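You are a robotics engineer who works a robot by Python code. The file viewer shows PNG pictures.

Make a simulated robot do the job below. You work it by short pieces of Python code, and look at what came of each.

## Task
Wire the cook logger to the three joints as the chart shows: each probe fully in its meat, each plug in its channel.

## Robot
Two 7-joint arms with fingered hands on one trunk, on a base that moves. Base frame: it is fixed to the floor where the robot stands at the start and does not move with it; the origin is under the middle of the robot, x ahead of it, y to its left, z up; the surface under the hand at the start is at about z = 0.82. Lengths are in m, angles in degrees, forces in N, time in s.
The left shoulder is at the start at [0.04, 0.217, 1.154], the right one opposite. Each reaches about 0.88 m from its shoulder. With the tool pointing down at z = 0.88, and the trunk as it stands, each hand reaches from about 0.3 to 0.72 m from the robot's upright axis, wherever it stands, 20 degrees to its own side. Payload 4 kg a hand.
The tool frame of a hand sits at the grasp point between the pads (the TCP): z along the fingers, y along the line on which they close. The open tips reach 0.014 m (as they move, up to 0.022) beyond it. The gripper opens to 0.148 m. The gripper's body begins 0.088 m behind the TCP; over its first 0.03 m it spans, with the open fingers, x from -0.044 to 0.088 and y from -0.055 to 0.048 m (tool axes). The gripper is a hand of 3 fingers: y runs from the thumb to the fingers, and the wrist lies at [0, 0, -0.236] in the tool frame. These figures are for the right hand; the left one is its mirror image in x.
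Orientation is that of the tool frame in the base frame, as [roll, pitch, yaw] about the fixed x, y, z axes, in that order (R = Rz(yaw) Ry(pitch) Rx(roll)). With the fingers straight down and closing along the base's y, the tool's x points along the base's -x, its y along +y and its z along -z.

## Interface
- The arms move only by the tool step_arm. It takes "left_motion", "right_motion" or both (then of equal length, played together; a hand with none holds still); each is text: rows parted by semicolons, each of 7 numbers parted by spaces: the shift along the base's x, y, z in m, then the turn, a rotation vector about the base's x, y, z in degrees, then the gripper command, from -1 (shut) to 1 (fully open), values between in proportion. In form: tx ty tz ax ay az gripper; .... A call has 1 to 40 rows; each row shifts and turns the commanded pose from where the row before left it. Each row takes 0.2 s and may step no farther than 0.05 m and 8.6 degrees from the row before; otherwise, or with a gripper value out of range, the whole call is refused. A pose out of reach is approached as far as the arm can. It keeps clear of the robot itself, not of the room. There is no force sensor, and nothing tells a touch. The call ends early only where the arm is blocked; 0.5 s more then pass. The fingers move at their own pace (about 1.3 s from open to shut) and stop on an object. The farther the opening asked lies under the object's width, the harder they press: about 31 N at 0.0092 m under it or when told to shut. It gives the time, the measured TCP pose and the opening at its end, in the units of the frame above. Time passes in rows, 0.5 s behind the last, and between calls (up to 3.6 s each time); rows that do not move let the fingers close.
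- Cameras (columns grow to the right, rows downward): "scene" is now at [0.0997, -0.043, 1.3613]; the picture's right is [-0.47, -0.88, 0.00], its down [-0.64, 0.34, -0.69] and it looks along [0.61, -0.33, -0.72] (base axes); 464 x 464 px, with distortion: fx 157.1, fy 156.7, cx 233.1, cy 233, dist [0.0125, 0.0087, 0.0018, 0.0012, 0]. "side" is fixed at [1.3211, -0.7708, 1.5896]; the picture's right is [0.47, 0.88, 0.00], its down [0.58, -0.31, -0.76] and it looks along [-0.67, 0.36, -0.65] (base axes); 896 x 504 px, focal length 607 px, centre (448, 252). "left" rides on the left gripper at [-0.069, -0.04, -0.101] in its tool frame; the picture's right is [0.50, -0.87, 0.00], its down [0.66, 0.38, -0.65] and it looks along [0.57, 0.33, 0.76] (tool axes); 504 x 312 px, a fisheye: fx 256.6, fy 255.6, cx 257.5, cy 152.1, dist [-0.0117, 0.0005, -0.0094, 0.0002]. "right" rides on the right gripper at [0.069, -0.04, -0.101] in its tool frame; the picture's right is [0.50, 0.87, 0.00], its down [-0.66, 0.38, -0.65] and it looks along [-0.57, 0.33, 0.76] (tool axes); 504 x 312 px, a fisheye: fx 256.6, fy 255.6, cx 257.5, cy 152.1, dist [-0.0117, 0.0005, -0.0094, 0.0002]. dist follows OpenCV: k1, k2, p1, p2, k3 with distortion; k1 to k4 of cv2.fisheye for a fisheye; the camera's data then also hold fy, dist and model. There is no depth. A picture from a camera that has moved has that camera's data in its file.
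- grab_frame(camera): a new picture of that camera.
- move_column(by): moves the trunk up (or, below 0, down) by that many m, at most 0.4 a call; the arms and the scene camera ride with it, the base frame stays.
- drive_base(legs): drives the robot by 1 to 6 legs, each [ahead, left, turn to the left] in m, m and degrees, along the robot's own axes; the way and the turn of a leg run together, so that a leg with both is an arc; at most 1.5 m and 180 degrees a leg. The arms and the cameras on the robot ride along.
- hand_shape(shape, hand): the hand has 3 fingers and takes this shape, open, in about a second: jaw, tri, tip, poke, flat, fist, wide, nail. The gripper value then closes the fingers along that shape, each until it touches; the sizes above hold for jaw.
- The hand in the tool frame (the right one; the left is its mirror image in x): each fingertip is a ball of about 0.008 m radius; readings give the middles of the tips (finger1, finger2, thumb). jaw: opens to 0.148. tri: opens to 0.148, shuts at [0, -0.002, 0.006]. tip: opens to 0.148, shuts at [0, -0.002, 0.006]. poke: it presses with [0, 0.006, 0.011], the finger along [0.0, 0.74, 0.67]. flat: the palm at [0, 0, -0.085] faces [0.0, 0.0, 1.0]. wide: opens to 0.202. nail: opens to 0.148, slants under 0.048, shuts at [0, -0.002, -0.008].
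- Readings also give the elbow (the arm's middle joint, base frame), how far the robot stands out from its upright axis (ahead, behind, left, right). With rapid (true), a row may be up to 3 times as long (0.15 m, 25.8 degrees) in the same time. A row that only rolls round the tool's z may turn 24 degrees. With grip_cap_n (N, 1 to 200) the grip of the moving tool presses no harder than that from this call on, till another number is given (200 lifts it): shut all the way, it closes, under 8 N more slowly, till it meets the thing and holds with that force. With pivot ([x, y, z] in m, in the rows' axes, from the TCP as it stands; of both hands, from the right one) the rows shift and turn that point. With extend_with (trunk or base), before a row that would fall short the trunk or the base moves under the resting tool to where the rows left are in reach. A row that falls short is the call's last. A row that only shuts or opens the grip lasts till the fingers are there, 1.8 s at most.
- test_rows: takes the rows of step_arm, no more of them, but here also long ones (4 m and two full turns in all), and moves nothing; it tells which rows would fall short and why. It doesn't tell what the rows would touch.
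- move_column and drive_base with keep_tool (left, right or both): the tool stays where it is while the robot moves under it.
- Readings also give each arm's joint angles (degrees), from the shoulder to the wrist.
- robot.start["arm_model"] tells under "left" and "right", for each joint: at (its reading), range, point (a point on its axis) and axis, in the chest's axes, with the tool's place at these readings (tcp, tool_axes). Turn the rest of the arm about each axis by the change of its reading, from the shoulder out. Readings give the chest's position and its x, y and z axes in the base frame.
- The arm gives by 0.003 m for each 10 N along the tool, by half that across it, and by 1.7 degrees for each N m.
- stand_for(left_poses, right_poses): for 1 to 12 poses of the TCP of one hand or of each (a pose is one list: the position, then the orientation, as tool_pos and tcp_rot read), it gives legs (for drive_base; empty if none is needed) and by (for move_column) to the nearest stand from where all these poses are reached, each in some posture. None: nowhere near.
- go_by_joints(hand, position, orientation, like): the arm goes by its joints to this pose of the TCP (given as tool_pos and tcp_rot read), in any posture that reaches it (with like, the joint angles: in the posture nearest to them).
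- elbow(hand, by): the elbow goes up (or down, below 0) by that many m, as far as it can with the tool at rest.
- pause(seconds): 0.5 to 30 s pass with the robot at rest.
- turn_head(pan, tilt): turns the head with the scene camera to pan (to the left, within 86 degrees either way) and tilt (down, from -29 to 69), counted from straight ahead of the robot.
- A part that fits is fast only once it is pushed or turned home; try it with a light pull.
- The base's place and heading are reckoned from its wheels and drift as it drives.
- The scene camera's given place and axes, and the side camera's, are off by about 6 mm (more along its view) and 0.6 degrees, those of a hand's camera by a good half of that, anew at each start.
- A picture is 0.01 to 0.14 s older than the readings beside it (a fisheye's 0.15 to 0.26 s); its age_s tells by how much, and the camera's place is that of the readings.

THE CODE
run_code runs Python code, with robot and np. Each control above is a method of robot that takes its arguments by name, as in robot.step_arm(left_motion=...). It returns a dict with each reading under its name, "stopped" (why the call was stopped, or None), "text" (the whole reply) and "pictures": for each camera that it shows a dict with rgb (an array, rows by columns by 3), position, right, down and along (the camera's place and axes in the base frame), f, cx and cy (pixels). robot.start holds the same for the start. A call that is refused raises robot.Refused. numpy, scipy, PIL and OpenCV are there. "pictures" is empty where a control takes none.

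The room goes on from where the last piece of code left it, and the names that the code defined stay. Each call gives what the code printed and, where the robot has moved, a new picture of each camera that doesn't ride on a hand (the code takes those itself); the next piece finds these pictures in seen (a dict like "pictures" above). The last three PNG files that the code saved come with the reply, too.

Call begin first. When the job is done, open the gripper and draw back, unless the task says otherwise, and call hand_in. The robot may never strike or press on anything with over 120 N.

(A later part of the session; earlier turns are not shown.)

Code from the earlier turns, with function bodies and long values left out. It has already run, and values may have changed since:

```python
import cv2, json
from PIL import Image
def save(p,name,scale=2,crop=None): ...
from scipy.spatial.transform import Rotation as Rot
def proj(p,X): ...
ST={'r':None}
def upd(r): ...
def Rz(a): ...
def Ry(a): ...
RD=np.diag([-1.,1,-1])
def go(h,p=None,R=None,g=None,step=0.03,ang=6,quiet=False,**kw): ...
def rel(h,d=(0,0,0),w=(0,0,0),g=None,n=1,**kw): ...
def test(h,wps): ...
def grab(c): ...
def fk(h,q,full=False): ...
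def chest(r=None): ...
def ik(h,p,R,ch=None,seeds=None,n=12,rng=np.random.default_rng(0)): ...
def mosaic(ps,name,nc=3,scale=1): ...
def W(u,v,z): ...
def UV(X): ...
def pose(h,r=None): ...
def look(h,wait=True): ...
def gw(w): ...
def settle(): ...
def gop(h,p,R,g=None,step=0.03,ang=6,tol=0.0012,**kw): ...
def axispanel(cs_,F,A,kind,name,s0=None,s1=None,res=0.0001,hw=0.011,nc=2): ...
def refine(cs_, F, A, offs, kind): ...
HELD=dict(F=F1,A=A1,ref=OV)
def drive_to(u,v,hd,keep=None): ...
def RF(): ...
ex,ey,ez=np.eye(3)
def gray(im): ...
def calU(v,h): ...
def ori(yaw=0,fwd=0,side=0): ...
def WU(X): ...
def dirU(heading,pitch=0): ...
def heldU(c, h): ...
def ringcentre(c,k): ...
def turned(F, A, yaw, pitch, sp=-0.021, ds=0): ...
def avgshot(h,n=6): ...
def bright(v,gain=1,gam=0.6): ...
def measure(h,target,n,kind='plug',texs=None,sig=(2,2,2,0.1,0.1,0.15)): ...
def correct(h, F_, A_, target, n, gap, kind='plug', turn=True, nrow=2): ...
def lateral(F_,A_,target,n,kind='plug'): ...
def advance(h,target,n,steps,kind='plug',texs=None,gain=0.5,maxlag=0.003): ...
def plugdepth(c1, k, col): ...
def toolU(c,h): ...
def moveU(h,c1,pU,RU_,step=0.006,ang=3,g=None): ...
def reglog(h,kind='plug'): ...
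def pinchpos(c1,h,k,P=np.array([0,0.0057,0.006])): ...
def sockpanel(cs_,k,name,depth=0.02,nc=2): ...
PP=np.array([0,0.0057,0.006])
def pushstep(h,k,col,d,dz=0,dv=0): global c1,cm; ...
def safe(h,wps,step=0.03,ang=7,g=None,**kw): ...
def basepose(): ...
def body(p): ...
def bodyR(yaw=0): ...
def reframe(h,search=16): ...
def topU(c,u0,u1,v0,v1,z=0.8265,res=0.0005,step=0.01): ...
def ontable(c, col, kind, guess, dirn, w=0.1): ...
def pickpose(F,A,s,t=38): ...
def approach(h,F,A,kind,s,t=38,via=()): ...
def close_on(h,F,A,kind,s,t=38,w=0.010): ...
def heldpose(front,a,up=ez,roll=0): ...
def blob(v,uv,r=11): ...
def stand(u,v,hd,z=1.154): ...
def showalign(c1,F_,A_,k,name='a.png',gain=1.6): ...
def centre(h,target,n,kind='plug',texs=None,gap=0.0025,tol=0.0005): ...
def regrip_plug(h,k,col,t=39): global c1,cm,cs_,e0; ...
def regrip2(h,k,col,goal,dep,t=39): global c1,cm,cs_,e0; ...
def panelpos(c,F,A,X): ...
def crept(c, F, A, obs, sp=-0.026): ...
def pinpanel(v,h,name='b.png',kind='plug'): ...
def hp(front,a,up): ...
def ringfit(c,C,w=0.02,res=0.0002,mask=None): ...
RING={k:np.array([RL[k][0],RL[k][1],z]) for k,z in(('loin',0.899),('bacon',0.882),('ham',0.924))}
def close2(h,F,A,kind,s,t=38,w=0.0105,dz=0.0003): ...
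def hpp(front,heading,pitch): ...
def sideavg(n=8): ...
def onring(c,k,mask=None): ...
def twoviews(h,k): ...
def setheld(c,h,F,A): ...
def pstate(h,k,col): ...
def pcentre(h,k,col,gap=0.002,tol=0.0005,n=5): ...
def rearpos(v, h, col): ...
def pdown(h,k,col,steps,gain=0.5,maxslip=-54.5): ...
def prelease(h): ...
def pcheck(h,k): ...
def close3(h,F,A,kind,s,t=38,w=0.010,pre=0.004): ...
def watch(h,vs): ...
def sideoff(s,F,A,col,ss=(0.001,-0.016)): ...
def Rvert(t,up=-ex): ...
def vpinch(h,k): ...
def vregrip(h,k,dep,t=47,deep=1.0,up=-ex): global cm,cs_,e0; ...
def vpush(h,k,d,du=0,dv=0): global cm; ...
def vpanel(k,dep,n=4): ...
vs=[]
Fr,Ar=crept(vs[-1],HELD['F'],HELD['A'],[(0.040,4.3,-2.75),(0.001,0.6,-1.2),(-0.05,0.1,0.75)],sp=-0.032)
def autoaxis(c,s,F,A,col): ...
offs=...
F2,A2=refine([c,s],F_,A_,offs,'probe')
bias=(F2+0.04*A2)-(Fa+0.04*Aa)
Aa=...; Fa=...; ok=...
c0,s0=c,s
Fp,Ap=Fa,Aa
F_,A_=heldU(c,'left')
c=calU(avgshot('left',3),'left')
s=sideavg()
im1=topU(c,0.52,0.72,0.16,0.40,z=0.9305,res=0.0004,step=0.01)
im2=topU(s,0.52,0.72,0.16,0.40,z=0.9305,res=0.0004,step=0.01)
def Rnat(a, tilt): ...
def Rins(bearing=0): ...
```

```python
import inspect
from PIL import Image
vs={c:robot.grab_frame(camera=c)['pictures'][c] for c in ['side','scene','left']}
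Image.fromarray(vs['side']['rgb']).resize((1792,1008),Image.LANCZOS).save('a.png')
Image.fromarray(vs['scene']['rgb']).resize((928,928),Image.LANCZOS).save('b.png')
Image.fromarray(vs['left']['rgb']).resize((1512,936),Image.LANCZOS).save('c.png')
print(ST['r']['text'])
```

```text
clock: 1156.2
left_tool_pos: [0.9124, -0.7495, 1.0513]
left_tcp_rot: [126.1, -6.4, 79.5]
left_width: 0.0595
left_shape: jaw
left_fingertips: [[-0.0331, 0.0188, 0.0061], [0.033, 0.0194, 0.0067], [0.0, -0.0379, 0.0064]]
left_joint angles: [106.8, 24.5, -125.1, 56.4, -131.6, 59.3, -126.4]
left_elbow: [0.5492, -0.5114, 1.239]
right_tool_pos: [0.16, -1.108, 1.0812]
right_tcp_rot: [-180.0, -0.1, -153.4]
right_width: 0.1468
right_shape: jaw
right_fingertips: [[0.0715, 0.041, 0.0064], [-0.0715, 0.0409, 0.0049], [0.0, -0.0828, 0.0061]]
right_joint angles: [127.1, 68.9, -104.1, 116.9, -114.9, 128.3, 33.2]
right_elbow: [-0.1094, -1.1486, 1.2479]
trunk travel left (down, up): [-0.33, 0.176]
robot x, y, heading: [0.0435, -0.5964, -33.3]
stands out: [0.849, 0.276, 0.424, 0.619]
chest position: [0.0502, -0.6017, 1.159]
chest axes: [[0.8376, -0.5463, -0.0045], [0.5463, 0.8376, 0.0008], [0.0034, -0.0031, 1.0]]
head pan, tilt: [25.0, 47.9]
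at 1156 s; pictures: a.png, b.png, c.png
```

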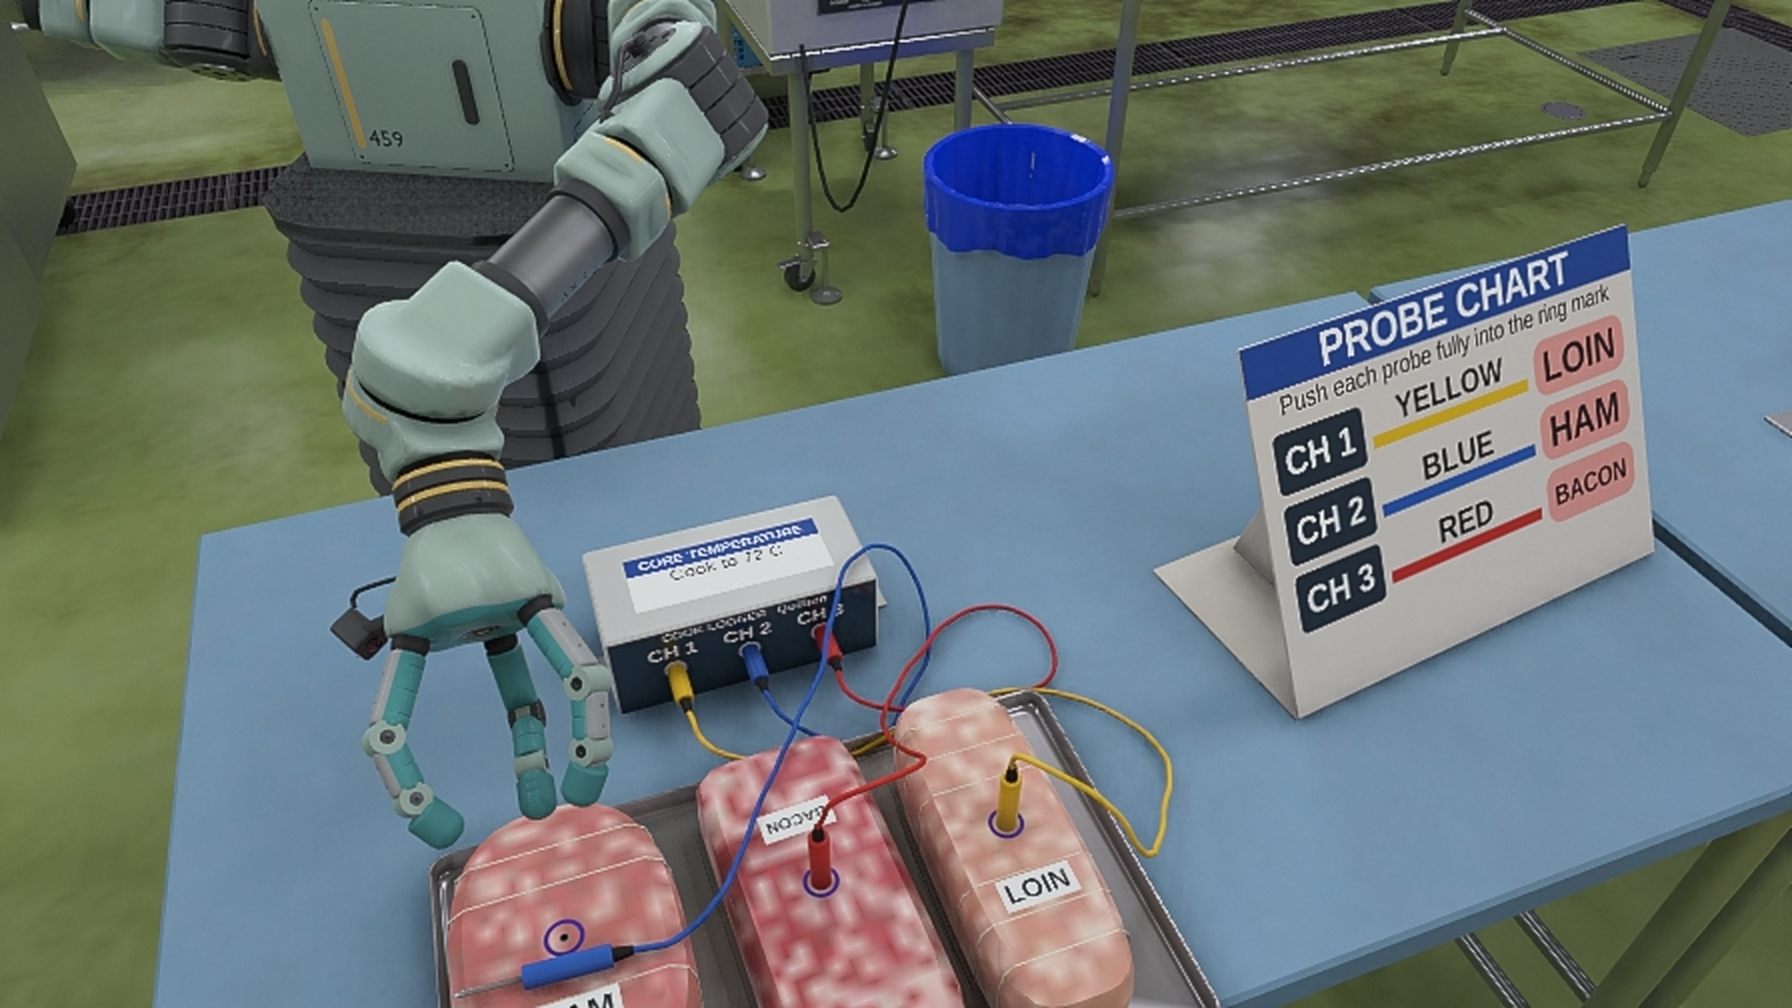

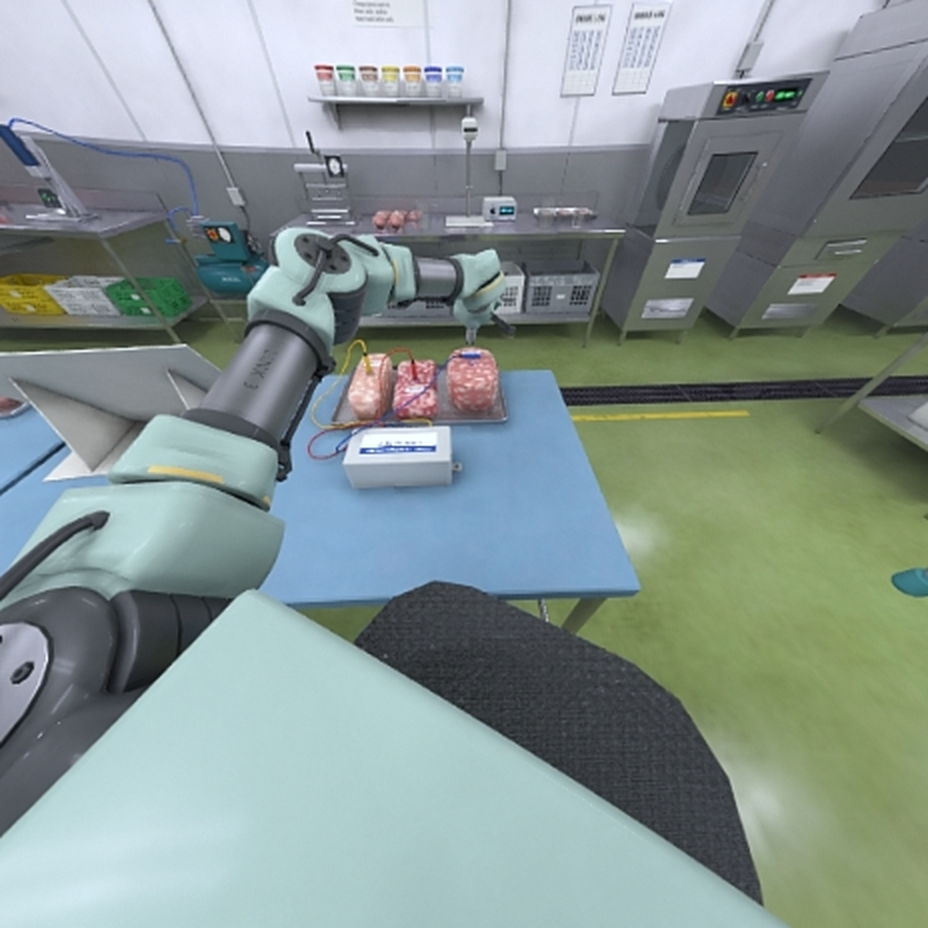

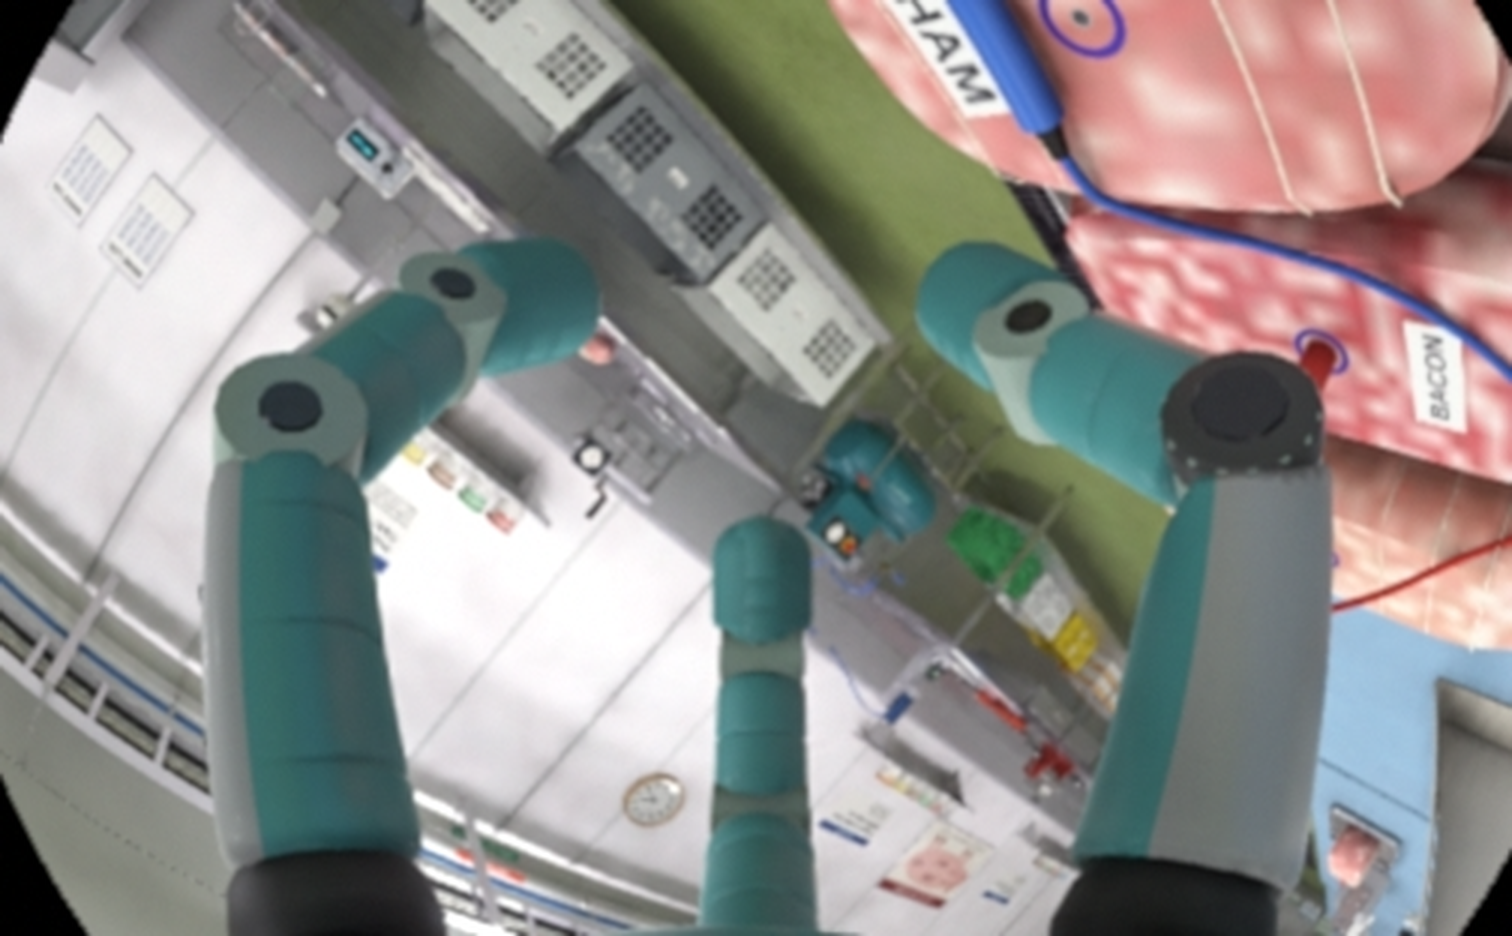

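```python
def Rend(pitch,bear=90):
    # hand down (pitch 0, tool x toward the robot) up to level (pitch 90, tool x down)
    return Rz(bear)@Ry(-pitch)@RD
print(Rend(0).round(2),Rend(90).round(2))
for h,su in (('left',0.70),('left',0.80),('left',0.60)):
  for sv in (-0.33,-0.42):
    ch=stand(su,sv,90)
    print('stand',su,sv)
    sols=ik(h,W(0.615,0.278,0.935),RF()@Rend(0),ch=ch,n=14)
    seen_=[]
    for s in sols:
        if s[0]>1: continue
        key=(np.sign(s[2][4]),np.sign(s[2][5]),np.sign(s[2][6]))
        if key in seen_: continue
        seen_.append(key);q=s[2];line=[('0',s[1],q.astype(int).tolist())]
        for p_ in range(10,91,10):
            f=p_/90;P=np.array([0.615,0.278,0.935])*(1-f)+np.array([0.591,0.26,1.01])*f
            o=ik(h,WU(P),RF()@Rend(p_),ch=ch,seeds=[q])[0];q=o[2]
            if p_ in(50,90) or o[0]>1: line.append((p_,o[0],o[1],q.astype(int).tolist(),UV(o[3]).round(2).tolist()))
        print('  ',line)
ims=[]
for pan in(-80,-35,10):
    r=upd(robot.turn_head(pan=pan,tilt=35));ims.append(grab('scene'))
mosaic(ims,'a.png',3,1.4)
```

```text
[[-0. -1.  0.]
 [-1.  0.  0.]
 [ 0.  0. -1.]] [[-0. -1.  0.]
 [-0.  0.  1.]
 [-1.  0. -0.]]
stand 0.7 -0.33
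   [('0', 36, [98, 13, -104, 63, -108, 100, -72]), (50, np.float64(0.0), 2, [109, 24, -120, 117, -162, 84, -5], [0.35, 0.04, 1.25]), (60, np.float64(10.5), 0, [126, 6, -147, 120, -164, 71, 32], [0.46, 0.02, 1.35]), (70, np.float64(32.5), 0, [126, 1, -147, 120, -164, 79, 33], [0.49, 0.02, 1.35]), (80, np.float64(53.2), 0, [126, -4, -147, 120, -164, 89, 34], [0.52, 0.02, 1.35]), (90, np.float64(72.8), 0, [126, -9, -147, 119, -164, 99, 35], [0.55, 0.02, 1.34])]
   [('0', 5, [100, 12, -108, 63, 136, -97, 167]), (30, np.float64(18.2), 0, [127, 7, -147, 95, 114, -39, 172], [0.45, 0.02, 1.35]), (40, np.float64(42.9), 0, [128, 9, -147, 97, 108, -36, 172], [0.44, 0.01, 1.36]), (50, np.float64(67.5), 0, [129, 11, -147, 99, 102, -33, 172], [0.42, 0.01, 1.36]), (60, np.float64(92.0), 0, [130, 14, -147, 101, 96, -30, 172], [0.4, 0.0, 1.37]), (90, np.float64(0.0), 19, [18, 0, -24, 125, -9, -67, 131], [0.49, -0.15, 0.81])]
   [('0', 2, [78, 10, -60, 63, 120, -140, -170]), (50, np.float64(0.0), 27, [96, 29, -103, 117, 69, -98, -143], [0.33, 0.05, 1.18]), (90, np.float64(0.0), 19, [75, 31, -102, 125, 19, -119, -132], [0.32, 0.03, 1.06])]
stand 0.7 -0.42
stand 0.8 -0.33
   [('0', 48, [96, 25, -98, 69, -116, 105, -80]), (50, np.float64(0.0), 0, [105, 42, -115, 121, -164, 80, -17], [0.35, -0.01, 1.22]), (60, np.float64(23.0), 0, [123, 32, -140, 122, -164, 67, 9], [0.4, -0.01, 1.31]), (70, np.float64(49.3), 0, [128, 24, -147, 123, -164, 68, 18], [0.45, -0.0, 1.34]), (80, np.float64(74.6), 0, [129, 20, -147, 123, -164, 76, 20], [0.47, 0.0, 1.35]), (90, np.float64(98.5), 0, [129, 13, -147, 123, -164, 87, 24], [0.52, 0.01, 1.36])]
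   [('0', 10, [100, 25, -107, 69, 133, -98, 162]), (30, np.float64(12.1), 0, [127, 23, -147, 102, 101, -41, 172], [0.45, 0.0, 1.34]), (40, np.float64(35.0), 0, [128, 27, -147, 104, 94, -37, 172], [0.43, -0.01, 1.34]), (50, np.float64(0.0), 5, [41, 16, -19, 121, 63, -136, 167], [0.49, -0.03, 0.9]), (90, np.float64(0.0), 15, [15, 6, -7, 129, 10, -63, 119], [0.55, -0.16, 0.81])]
   [('0', 1, [71, 17, -43, 69, 160, 163, -129]), (50, np.float64(0.0), 23, [40, 15, -18, 121, 140, 136, -117], [0.49, -0.03, 0.9]), (90, np.float64(0.0), 15, [32, 39, -46, 129, 134, 79, -49], [0.37, -0.11, 0.91])]
stand 0.8 -0.42
stand 0.6 -0.33
   [('0', 0, [96, -2, -101, 48, 135, -104, 172]), (30, np.float64(16.4), 0, [126, -8, -147, 86, 127, -39, 172], [0.45, 0.02, 1.34]), (40, np.float64(41.6), 0, [128, -7, -147, 88, 122, -37, 172], [0.44, 0.01, 1.35]), (50, np.float64(66.9), 0, [129, -7, -147, 90, 118, -35, 172], [0.44, 0.01, 1.36]), (60, np.float64(92.3), 0, [131, -6, -147, 91, 114, -33, 172], [0.43, 0.0, 1.37]), (70, np.float64(117.7), 0, [132, -5, -147, 92, 110, -31, 172], [0.42, -0.0, 1.38]), (80, np.float64(143.1), 0, [134, -4, -147, 94, 105, -30, 172], [0.42, -0.01, 1.38]), (90, np.float64(168.3), 0, [135, -2, -147, 95, 100, -28, 172], [0.41, -0.01, 1.39])]
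   [('0', 0, [79, -6, -54, 48, 108, -139, -172]), (50, np.float64(0.0), 35, [95, 13, -101, 107, 74, -104, -137], [0.33, 0.07, 1.18]), (90, np.float64(0.0), 29, [73, 15, -99, 115, 27, -129, -129], [0.32, 0.06, 1.04])]
stand 0.6 -0.42
at 1161 s; pictures: scene, side, a.png
```

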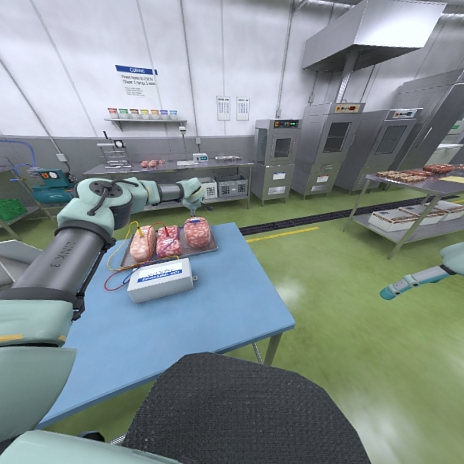

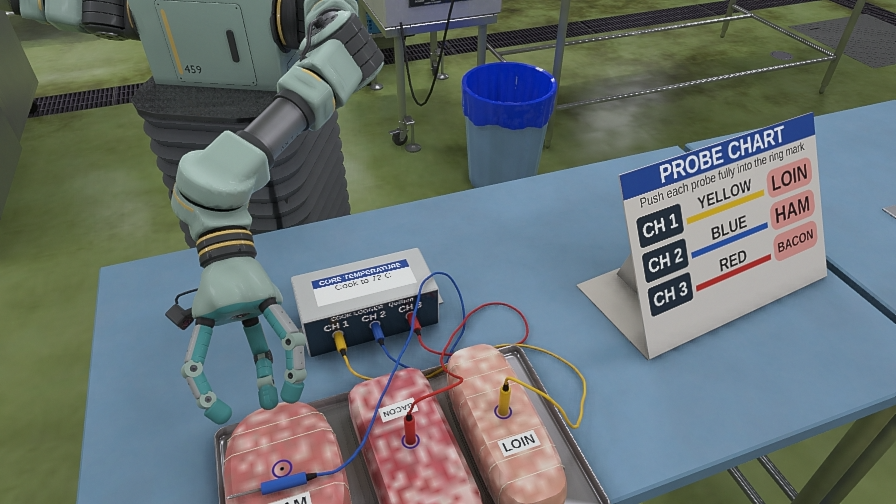

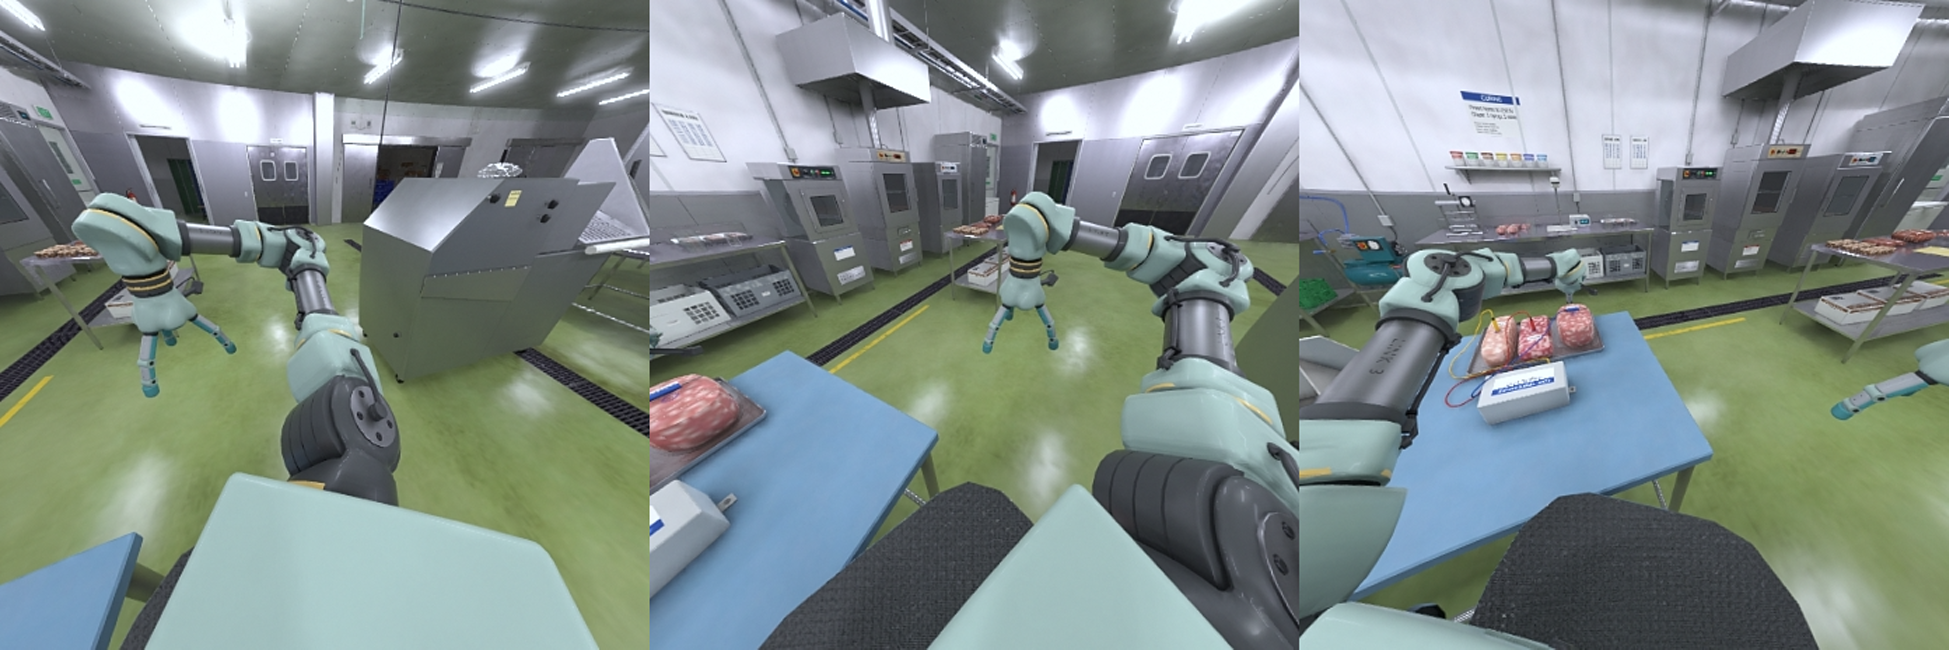

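```python
import time
def floorpt(p,px):
    d=np.array([(px[0]-p['cx'])/p['f'],(px[1]-p['cy'])/p['fy']]);d=cv2.undistortPoints(np.array([[px]],float),np.array([[p['f'],0,p['cx']],[0,p['fy'],p['cy']],[0,0,1]]),np.array(p['dist']))[0,0]
    r=d[0]*np.array(p['right'])+d[1]*np.array(p['down'])+np.array(p['along']);return UV(p['position']-r*p['position'][2]/r[2]).round(2)
print('machine',floorpt(ims[0],(400/1.4,381/1.4)),floorpt(ims[0],(362/1.4,345/1.4)),floorpt(ims[0],(535/1.4,343/1.4)))
print('steel table',floorpt(ims[2],((1846-1299)/1.4,362/1.4)),floorpt(ims[2],((1781-1299)/1.4,322/1.4)),'drain',floorpt(ims[2],((1660-1299)/1.4,326/1.4)))
print('table leg',floorpt(ims[2],((1672-1299)/1.4,512/1.4)))
t0=time.time();res=[]
seeds0=[[96,25,-98,69,-116,105,-80],[100,25,-107,69,133,-98,162],[78,10,-60,63,120,-140,-170],[90,20,-90,70,110,-110,-140],[90,20,-90,70,120,-110,130]]
h='left'
for hd in(50,70,90,110,130):
  for lat in(0.0,0.15,0.30):
    # the probe lies 'lat' to the left of the robot's middle line, 0.62 from its axis
    P0=np.array([0.615,0.278,0.935]);ah=np.sqrt(0.64**2-lat**2);b=P0-Rz(hd)@np.array([ah,lat,0])
    if b[1]>-0.28: continue
    ch=stand(b[0],b[1],hd)
    sols=[s for s in ik(h,WU(P0),RF()@Rend(0),ch=ch,seeds=[np.array(s,float) for s in seeds0]) if s[0]<=1];seen_=[]
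    for s in sols:
        key=(np.sign(s[2][4]),np.sign(s[2][5]),np.sign(s[2][6]))
        if key in seen_: continue
        seen_.append(key)
        for bear in(hd-40,hd-15,hd+15):
            q=s[2];mg=s[1];ok=True;jump=0
            for p_ in range(15,91,15):
                f=p_/90;P=P0*(1-f)+np.array([0.591,0.26,1.01])*f
                o=ik(h,WU(P),RF()@Rend(p_,90*(1-f)+bear*f),ch=ch,seeds=[q])[0];jump=max(jump,np.abs(o[2]-q).max());q=o[2];mg=min(mg,o[1])
                if o[0]>1: ok=False;break
            if ok: res.append((mg,jump,hd,lat,b[:2].round(2).tolist(),bear,s[2].astype(int).tolist(),q.astype(int).tolist(),UV(o[3]).round(2).tolist()))
res.sort(key=lambda z:-z[0])
for r_ in res[:22]: print(r_)
print(time.time()-t0)
```

```text
machine [-1.22 -0.76  0.  ] [-1.11 -1.26  0.  ] [-2.74 -0.83  0.  ]
steel table [ 0.63 -1.96  0.  ] [ 1.28 -1.96  0.  ] drain [ 1.59 -0.64  0.  ]
table leg [ 0.11 -0.04  0.  ]
(24, np.float64(38.0), 90, 0.3, [0.91, -0.29], 50, [100, 42, -104, 82, -113, 101, -84], [54, 80, -76, 107, -129, -25, -53], [0.34, -0.17, 1.1])
(16, np.float64(51.0), 50, 0.15, [0.33, -0.3], 10, [84, 18, -72, 62, 122, -127, -144], [77, 59, -101, 114, -49, -29, -129], [0.09, 0.23, 1.1])
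(16, np.float64(33.0), 50, 0.15, [0.33, -0.3], 35, [84, 18, -72, 62, 122, -127, -144], [80, 48, -109, 126, -5, -81, -139], [0.16, 0.24, 1.1])
(16, np.float64(21.0), 50, 0.15, [0.33, -0.3], 65, [84, 18, -72, 62, 122, -127, -144], [82, 27, -110, 122, 48, -148, -103], [0.29, 0.23, 1.1])
(15, np.float64(54.0), 70, 0.3, [0.7, -0.36], 30, [100, 42, -104, 82, -113, 102, -64], [55, 80, -77, 110, -125, -24, -58], [0.2, -0.05, 1.1])
(14, np.float64(41.0), 90, 0.3, [0.91, -0.29], 50, [102, 42, -108, 82, 131, -98, 158], [55, 80, -76, 107, 38, 25, 115], [0.34, -0.16, 1.1])
(14, np.float64(36.0), 110, 0.0, [0.83, -0.32], 70, [89, -8, -78, 30, 118, -117, 146], [31, 16, -26, 108, 49, -43, 98], [0.46, -0.19, 0.86])
(12, np.float64(29.0), 70, 0.15, [0.54, -0.36], 55, [80, 17, -64, 62, 120, -134, -160], [80, 50, -109, 126, -6, -78, -140], [0.19, 0.08, 1.1])
(12, np.float64(26.0), 70, 0.15, [0.54, -0.36], 85, [80, 17, -64, 62, 120, -134, -160], [73, 31, -98, 122, 33, -138, -121], [0.31, 0.11, 1.05])
(8, np.float64(39.0), 50, 0.3, [0.48, -0.35], 35, [82, 42, -73, 82, 127, -126, -148], [64, 77, -93, 130, -28, -51, -142], [0.13, 0.13, 1.1])
(6, np.float64(30.0), 50, 0.3, [0.48, -0.35], 65, [82, 42, -73, 82, 127, -126, -148], [64, 58, -93, 137, 13, -119, -134], [0.24, 0.17, 1.05])
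(6, np.float64(24.0), 70, 0.3, [0.7, -0.36], 85, [77, 40, -63, 82, 128, -135, -162], [65, 59, -94, 136, 12, -116, -134], [0.3, 0.04, 1.06])
(6, np.float64(30.0), 90, 0.15, [0.76, -0.34], 50, [98, 19, -104, 62, -109, 101, -80], [29, 45, -29, 111, -123, 24, -103], [0.3, -0.15, 0.93])
(6, np.float64(34.0), 90, 0.3, [0.91, -0.29], 75, [102, 42, -108, 82, 131, -98, 158], [4, 31, 12, 127, 56, -48, 100], [0.5, -0.19, 0.84])
(3, np.float64(36.0), 90, 0.15, [0.76, -0.34], 50, [98, 19, -105, 62, 134, -101, 162], [28, 43, -26, 111, 71, -26, 87], [0.3, -0.15, 0.92])
(2, np.float64(59.0), 50, 0.3, [0.48, -0.35], 10, [100, 42, -104, 82, -113, 102, -44], [53, 80, -75, 112, -121, -22, -63], [0.12, 0.11, 1.1])
(2, np.float64(50.0), 110, 0.0, [0.83, -0.32], 95, [89, -8, -78, 30, 118, -117, 146], [25, 1, -27, 114, 3, -57, 125], [0.56, -0.18, 0.83])
(1, np.float64(36.0), 70, 0.0, [0.4, -0.32], 30, [85, -9, -61, 30, 105, -125, -171], [86, 36, -112, 111, -24, -50, -134], [0.13, 0.15, 1.12])
(1, np.float64(32.0), 70, 0.0, [0.4, -0.32], 55, [85, -9, -61, 30, 105, -125, -171], [83, 24, -110, 116, 11, -97, -133], [0.21, 0.15, 1.1])
(1, np.float64(31.0), 70, 0.0, [0.4, -0.32], 85, [85, -9, -61, 30, 105, -125, -171], [87, 3, -115, 102, 66, -151, -91], [0.34, 0.13, 1.12])
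(1, np.float64(48.0), 70, 0.15, [0.54, -0.36], 30, [80, 17, -64, 62, 120, -134, -160], [76, 60, -99, 113, -53, -26, -127], [0.14, 0.05, 1.1])
(1, np.float64(38.0), 70, 0.3, [0.7, -0.36], 55, [77, 40, -63, 82, 128, -135, -162], [63, 78, -91, 129, -30, -49, -141], [0.21, -0.03, 1.1])
41.236544609069824
at 1161 s; pictures: none, as the robot has not moved
```

```python
h='left'
p,R=pose(h)
ok=safe(h,[(W(0.55,0.29,1.12),R),(W(0.42,0.36,1.16),R),(W(0.34,0.42,1.14),ori(-50,30)),(W(0.27,0.36,1.10),ori(-30,10))],g=gw(0.06))
print(ok)
upd(robot.turn_head(pan=10,tilt=50))
if ok:
    drive_to(-0.40,0.25,-27)
    drive_to(-0.42,-0.45,-27)
```

```text
left [0.271 0.361 1.102] [132.3, 47.7, -117.3, 105.5, -105.3, 104.6, -75.0]
True
base (array([-0.3995,  0.2504]), np.float64(-26.713804792036882)) R [-0.228 -0.246  1.082] [127.0, 68.8, -104.1, 116.7, -114.9, 128.2, 33.1] L [0.162 0.29  1.102]
base (array([-0.4199, -0.4716]), np.float64(-26.913804792036878)) R [-0.251 -0.964  1.083] [127.1, 68.7, -104.1, 116.8, -114.9, 128.2, 33.1] L [ 0.144 -0.433  1.102]
at 1175 s; pictures: scene, side
```

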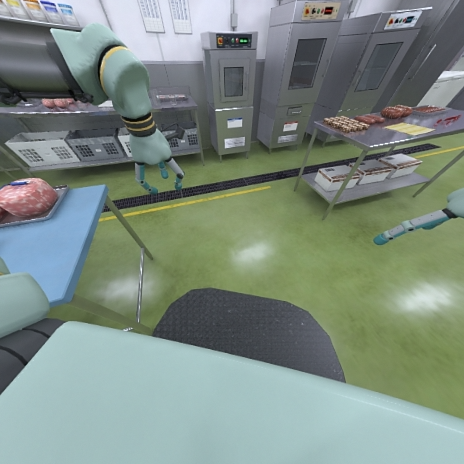

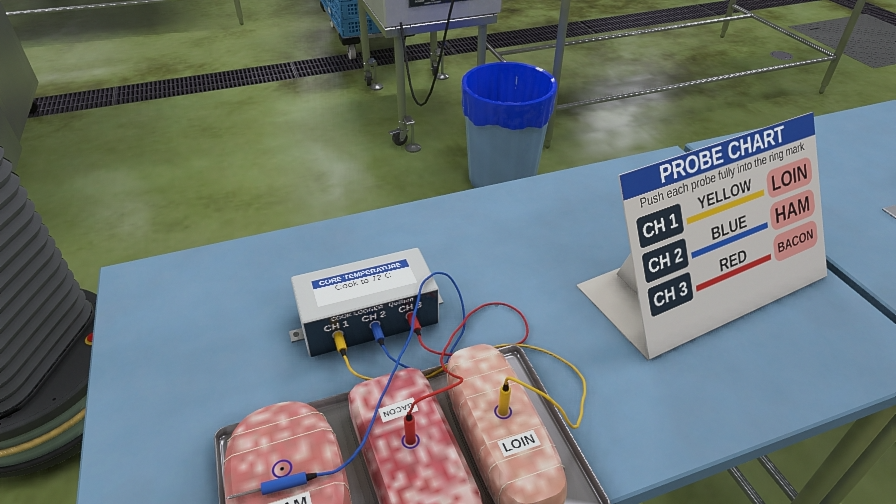

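```python
res=[];P0=np.array([0.620,0.276,0.935])
for hd in(35,45,55):
  for su in(0.28,0.34,0.40,0.46):
    sv=-0.305;ch=stand(su,sv,hd)
    s=ik(h,WU(P0),RF()@Rend(0,87),ch=ch,seeds=[np.array([84,18,-72,62,122,-127,-144.])])[0]
    if s[0]>1: print(hd,su,'no',s[0]);continue
    for bear in(hd,hd+12):
        q=s[2];mg=s[1];ok=True;jump=0
        for p_ in range(15,91,15):
            f=p_/90;P=P0*(1-f)+np.array([0.594,0.26,1.01])*f
            o=ik(h,WU(P),RF()@Rend(p_,87*(1-f)+bear*f),ch=ch,seeds=[q])[0];jump=max(jump,np.abs(o[2]-q).max());q=o[2];mg=min(mg,o[1])
            if o[0]>1: ok=False;break
        if ok: res.append((mg,jump,hd,su,bear,s[2].astype(int).tolist(),q.astype(int).tolist(),UV(o[3]).round(2).tolist()))
res.sort(key=lambda z:-z[0])
for r_ in res: print(r_)
```

```text
55 0.28 no 4.1
(21, np.float64(28.0), 45, 0.28, 45, [83, 14, -64, 49, 115, -129, -151], [80, 41, -107, 122, 11, -102, -133], [0.2, 0.24, 1.09])
(21, np.float64(26.0), 45, 0.28, 57, [83, 14, -64, 49, 115, -129, -151], [76, 34, -101, 119, 26, -124, -126], [0.25, 0.23, 1.07])
(19, np.float64(26.0), 55, 0.34, 55, [83, 9, -66, 52, 117, -130, -153], [78, 31, -105, 122, 19, -115, -130], [0.23, 0.21, 1.08])
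(19, np.float64(28.0), 55, 0.34, 67, [83, 9, -66, 52, 117, -130, -153], [74, 24, -98, 117, 33, -136, -123], [0.27, 0.2, 1.05])
(17, np.float64(34.0), 55, 0.4, 67, [83, 22, -73, 70, 124, -127, -147], [71, 33, -98, 127, 31, -139, -122], [0.28, 0.21, 1.04])
(15, np.float64(30.0), 35, 0.28, 47, [83, 33, -72, 66, 123, -126, -142], [71, 53, -98, 129, 13, -111, -134], [0.22, 0.26, 1.07])
(15, np.float64(28.0), 45, 0.34, 57, [83, 27, -73, 69, 124, -126, -144], [73, 42, -100, 129, 23, -127, -126], [0.25, 0.23, 1.06])
(13, np.float64(32.0), 35, 0.28, 35, [83, 33, -72, 66, 123, -126, -142], [74, 61, -102, 129, -2, -86, -140], [0.17, 0.26, 1.09])
(13, np.float64(31.0), 45, 0.34, 45, [83, 27, -73, 69, 124, -126, -144], [75, 51, -103, 131, 6, -101, -137], [0.2, 0.24, 1.08])
(13, np.float64(29.0), 55, 0.4, 55, [83, 22, -73, 70, 124, -127, -147], [74, 41, -103, 131, 14, -114, -134], [0.23, 0.21, 1.06])
(7, np.float64(41.0), 55, 0.46, 67, [84, 32, -76, 83, 127, -125, -145], [62, 42, -91, 136, 21, -134, -132], [0.27, 0.2, 1.02])
(6, np.float64(34.0), 45, 0.4, 57, [84, 38, -77, 83, 127, -123, -142], [64, 52, -93, 138, 15, -124, -134], [0.24, 0.23, 1.04])
(5, np.float64(34.0), 35, 0.34, 35, [84, 44, -77, 82, 127, -123, -139], [66, 71, -96, 136, -8, -82, -142], [0.17, 0.25, 1.09])
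(5, np.float64(33.0), 35, 0.34, 47, [84, 44, -77, 82, 127, -123, -139], [65, 62, -95, 138, 8, -110, -136], [0.22, 0.26, 1.07])
(5, np.float64(32.0), 55, 0.46, 55, [84, 32, -76, 83, 127, -125, -145], [71, 51, -102, 138, 7, -110, -137], [0.22, 0.2, 1.06])
(4, np.float64(33.0), 45, 0.4, 45, [84, 38, -77, 83, 127, -123, -142], [70, 61, -101, 138, 0, -97, -139], [0.19, 0.23, 1.08])
at 1175 s; pictures: none, as the robot has not moved
```

```python
SS=(0.30,-0.305,48)
def asif(P,R):
    # a table-frame pose, as it would lie relative to the robot at the stand SS, mapped to where the robot is now
    pl=Rz(-SS[2])@(np.array(P)-[SS[0],SS[1],0]);return body(pl),Rz(ST['r']['robot x, y, heading'][2]-SS[2])@R
Ph=np.array([0.58,0.22,1.08]);p,R=asif(Ph,Rend(15,87))
sol=ik(h,p,R,seeds=[np.array([83,18,-68,58,118,-128,-149.])])[0];print(sol,UV(p))
r=upd(robot.go_by_joints(hand=h,position=p.tolist(),orientation=Rot.from_matrix(R).as_euler('xyz',degrees=True).tolist(),like=sol[2].tolist()))
print(r[h+'_joint angles'],UV(r[h+'_tool_pos']))
wps=[asif(P0+[0,0,0.04],Rend(0,87)),asif(P0,Rend(0,87)),asif(P0+[0,0,0.02],Rend(0,87))]
for p_ in range(15,91,15):
    f=p_/90;wps.append(asif((P0+[0,0,0.02])*(1-f)+np.array([0.594,0.26,1.015])*f,Rend(p_,87*(1-f)+55*f)))
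wps.append(asif([0.594,0.26,0.975],Rend(90,55)))
print(test(h,wps))
```

```text
(np.float64(0.0), 30, array([ 108.,   22.,  -92.,   83.,  134., -124., -129.]), array([ 0.323, -1.298,  1.265])) [ 0.1599 -0.6053  1.08  ]
[108.8, 23.6, -92.1, 84.6, 134.6, -123.5, -128.1] [ 0.1603 -0.6064  1.0817]
every row is in reach
left fingertips at the last pose, as now bent (base frame): [[0.446, -1.561, 1.006], [0.446, -1.56, 0.94], [0.42, -1.612, 0.973]]
at 1182 s; pictures: scene, side
```

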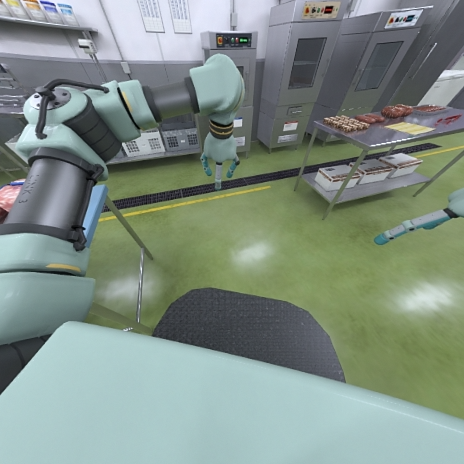

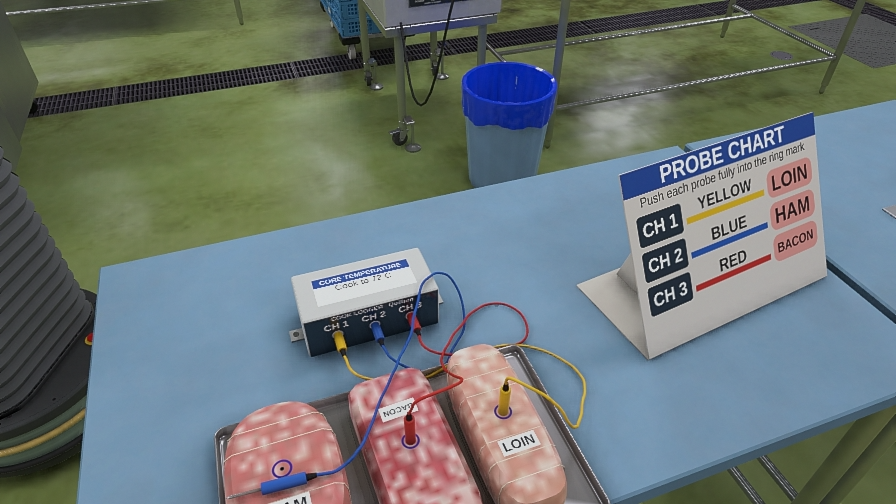

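```python
def back(X):
    x,y,hh=ST['r']['robot x, y, heading'];return (Rz(SS[2])@Rz(-hh)@(np.array(X)-[x,y,0])+[SS[0],SS[1],0]).round(3)
for p,R in wps:
    r=go(h,p,R,step=0.03,ang=7,quiet=True);print(back(r[h+'_tool_pos']),r[h+'_joint angles'],'elbow',back(r[h+'_elbow']),r['chest position'][2])
    if r['stopped']: break
for bear in(55,75,35):
    up=-dirU(bear);Rk=Rvert(47,up);tU=RING['ham']+np.array([0,0,0.075])-Rk@PP
    w2=[asif(np.array([0.594,0.26,1.06])+0.06*up,Rend(90,55)),asif(tU+0.06*up+0.06*ez,Rk),asif(tU,Rk),asif(tU-0.02*ez,Rk)]
    print(bear,test(h,w2).split('\n')[0])
    for s in ik(h,*asif(tU,Rk),n=10)[:6]: print('   ',s[0],s[1],s[2],back(s[3]))
```

```text
[0.619 0.275 0.973] [92.4, 16.3, -83.0, 52.6, 127.9, -120.2, -153.6] elbow [0.354 0.185 1.178] 1.1568
[0.62  0.276 0.936] [88.5, 16.4, -81.9, 52.5, 123.2, -116.6, -156.4] elbow [0.353 0.187 1.153] 1.1568
[0.621 0.275 0.955] [90.2, 16.2, -81.8, 52.3, 125.4, -118.9, -155.0] elbow [0.352 0.186 1.162] 1.1567
[0.615 0.273 0.963] [91.2, 21.3, -85.1, 73.6, 112.6, -115.2, -146.8] elbow [0.324 0.2   1.166] 1.1567
[0.612 0.273 0.976] [93.6, 24.4, -91.0, 89.4, 100.2, -112.6, -140.2] elbow [0.305 0.212 1.178] 1.1569
[0.606 0.269 0.986] [91.1, 27.2, -92.9, 104.0, 84.6, -116.3, -132.0] elbow [0.29  0.217 1.167] 1.1605
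[0.603 0.265 0.995] [88.9, 29.0, -97.5, 114.2, 68.6, -120.9, -125.7] elbow [0.28  0.221 1.151] 1.1605
[0.598 0.264 1.004] [85.5, 31.3, -103.3, 119.8, 49.0, -123.1, -122.7] elbow [0.261 0.227 1.131] 1.1605
[0.594 0.257 1.014] [82.9, 32.9, -111.4, 121.0, 26.6, -123.1, -118.9] elbow [0.252 0.227 1.112] 1.1605
[0.595 0.263 0.974] [79.2, 31.9, -114.1, 116.5, 21.3, -121.1, -116.4] elbow [0.253 0.222 1.087] 1.1605
55 left hand would fall short: row 2, 3, 4 (row 2: joint 3, 7 at its end (1 is at the shoulder); short by 0.001 m and 34.0 degrees; another posture of the arm reaches the last pose; with extend_with the robot looks for a place from which the rows are in reach)
    0.0 34 [  88.   34.  -85.  110.   81. -107.  116.] [0.244 0.229 1.151]
    0.0 34 [  78.   33.  -71.  110.   81. -118.  114.] [0.25  0.223 1.103]
    0.0 34 [  88.   34.  -85.  110.   81. -107.  116.] [0.244 0.229 1.151]
    0.0 29 [  64.   26.  -50.  110.   81. -135.  110.] [0.273 0.196 1.03 ]
    0.0 13 [ 106.   32. -110.  110. -151.   87. -112.] [0.248 0.22  1.238]
    0.0 11 [ 103.   33. -106.  110. -153.   90. -115.] [0.246 0.223 1.225]
75 left hand would fall short: row 2, 3, 4 (row 2: joint 3, 7 at its end (1 is at the shoulder); short by 0.003 m and 26.0 degrees; another posture of the arm reaches the last pose; with extend_with the robot looks for a place from which the rows are in reach)
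    0.0 28 [  84.   25.  -79.  102.   93. -135.  144.] [0.302 0.209 1.129]
    0.0 28 [  84.   25.  -80.  102.   93. -135.  144.] [0.302 0.209 1.131]
    0.0 22 [ 114.   19. -123.  102. -142.   91.  -92.] [0.316 0.18  1.29 ]
    0.0 18 [ 111.   21. -118.  102. -146.   96.  -96.] [0.311 0.189 1.272]
    0.0 10 [ 47. -13. -11. 102.  86. 151. 139.] [0.419 0.021 0.943]
    0.0 9 [  47.  -14.  -10.  102.   28. -149.   81.] [0.422 0.015 0.943]
35 left hand would fall short: row 2, 3, 4 (row 2: joint 3, 7 at its end (1 is at the shoulder); short by 0.002 m and 48.0 degrees; another posture of the arm reaches the last pose; with extend_with the robot looks for a place from which the rows are in reach)
    0.0 33 [  72.   39.  -62.  111.   79. -100.   81.] [0.204 0.226 1.08 ]
    0.0 33 [  52.   21.  -27.  111.   79. -130.   73.] [0.272 0.164 0.968]
    0.0 33 [ 80.  41. -74. 111.  78. -91.  83.] [0.195 0.234 1.118]
    0.0 33 [  67.   37.  -55.  111.   79. -105.   80.] [0.212 0.22  1.058]
    0.0 33 [ 80.  42. -74. 111.  78. -91.  83.] [0.195 0.235 1.119]
    0.0 33 [ 82.  42. -76. 111.  78. -90.  83.] [0.194 0.235 1.125]
at 1194 s; pictures: scene, side
```

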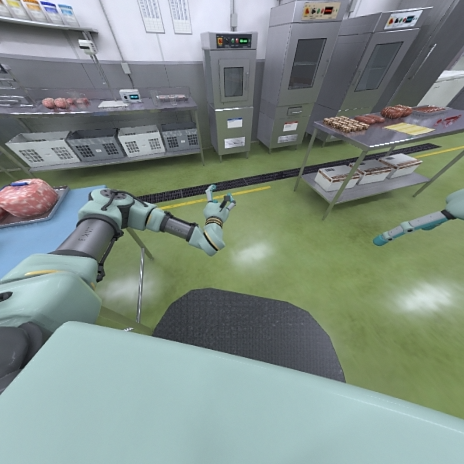

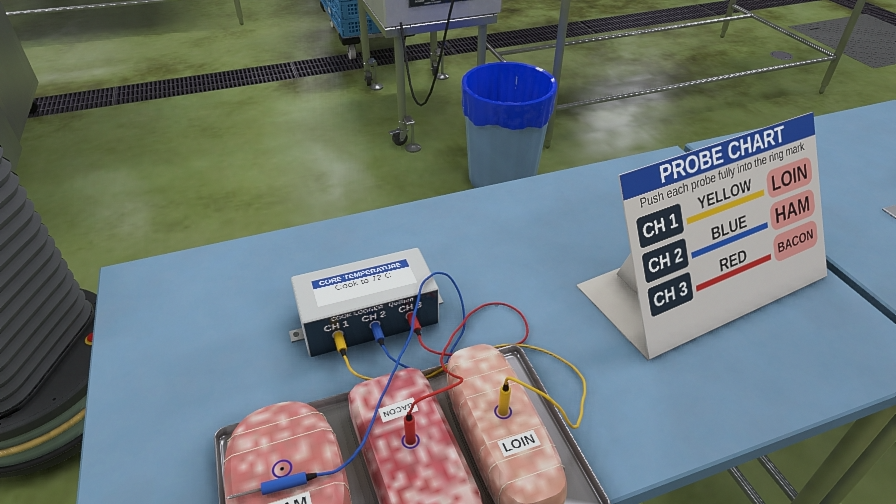

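```python
c,A=chest();q=ST['r'][h+'_joint angles'];pts=fk(h,q,True)[2]
for i,p in enumerate(pts): print(i+1,back(A@p+c))
upd(robot.turn_head(pan=15,tilt=40));v=avgshot('scene',4);save(v,'a.png',4,crop=(60,150,310,330))
print(v['position'],back(v['position']))
for i,p in enumerate(pts): print(i+1,((proj(v,(A@p+c)[None])[0]-[60,150])*4).round())
```

```text
1 [ 0.216 -0.175  1.161]
2 [ 0.165 -0.128  1.161]
3 [ 0.183 -0.022  1.144]
4 [0.251 0.22  1.088]
5 [0.327 0.187 1.044]
6 [0.455 0.066 0.975]
7 [0.487 0.112 0.975]
[-0.0644 -1.4138  1.3778] [ 0.358 -0.206  1.378]
1 [-273. -633.]
2 [-608. -968.]
3 [ -34. -394.]
4 [277. -83.]
5 [417.  57.]
6 [643. 283.]
7 [656. 296.]
at 1196 s; pictures: scene, side, a.png
```

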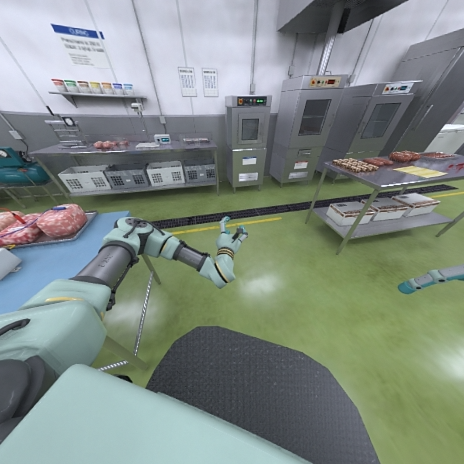

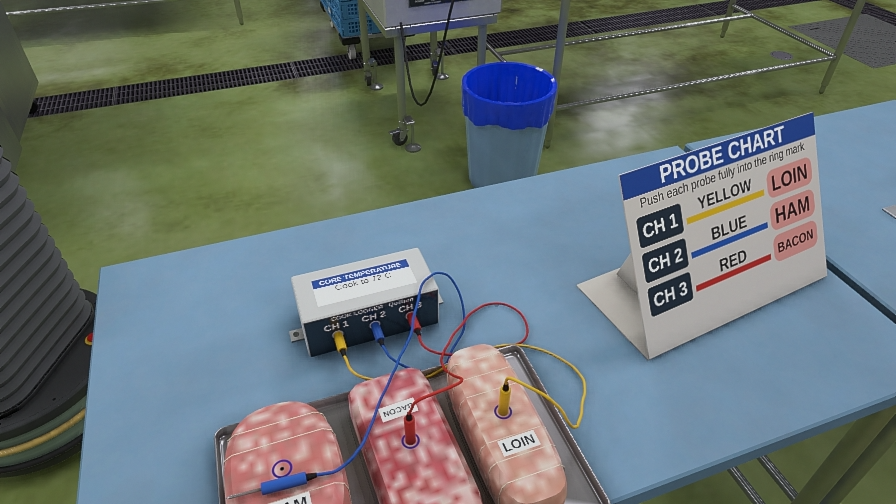

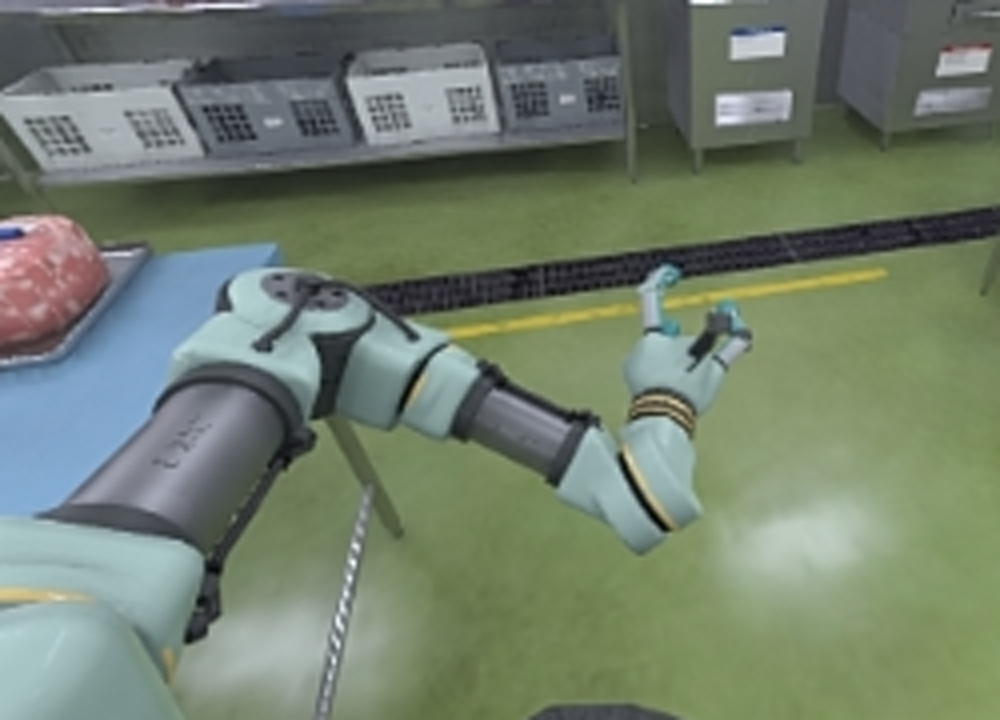

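```python
w3=[asif([0.594,0.26,1.03],Rend(90,55)),asif([0.59,0.25,1.05],Rend(60,66)),asif([0.585,0.235,1.08],Rend(30,76)),asif([0.58,0.22,1.10],Rend(15,87))]
print(safe(h,w3))
drive_to(-0.42,-0.50,0)
drive_to(0.26,-0.52,0)
upd(robot.turn_head(pan=45,tilt=50))
```

```text
left [ 0.158 -0.605  1.1  ] [108.2, 23.0, -88.3, 83.3, 137.0, -129.4, -125.3]
True
base (array([-0.4201, -0.497 ]), np.float64(-0.8138047920368789)) R [-0.049 -0.872  1.081] [126.4, 69.0, -103.6, 117.1, -115.2, 128.2, 33.3] L [ 0.16  -0.367  1.1  ]
base (array([ 0.2606, -0.5206]), np.float64(0.18619520796312106)) R [ 0.639 -0.885  1.082] [126.4, 69.1, -103.5, 117.2, -115.2, 128.2, 33.4] L [ 0.835 -0.373  1.102]
at 1209 s; pictures: scene, side
```

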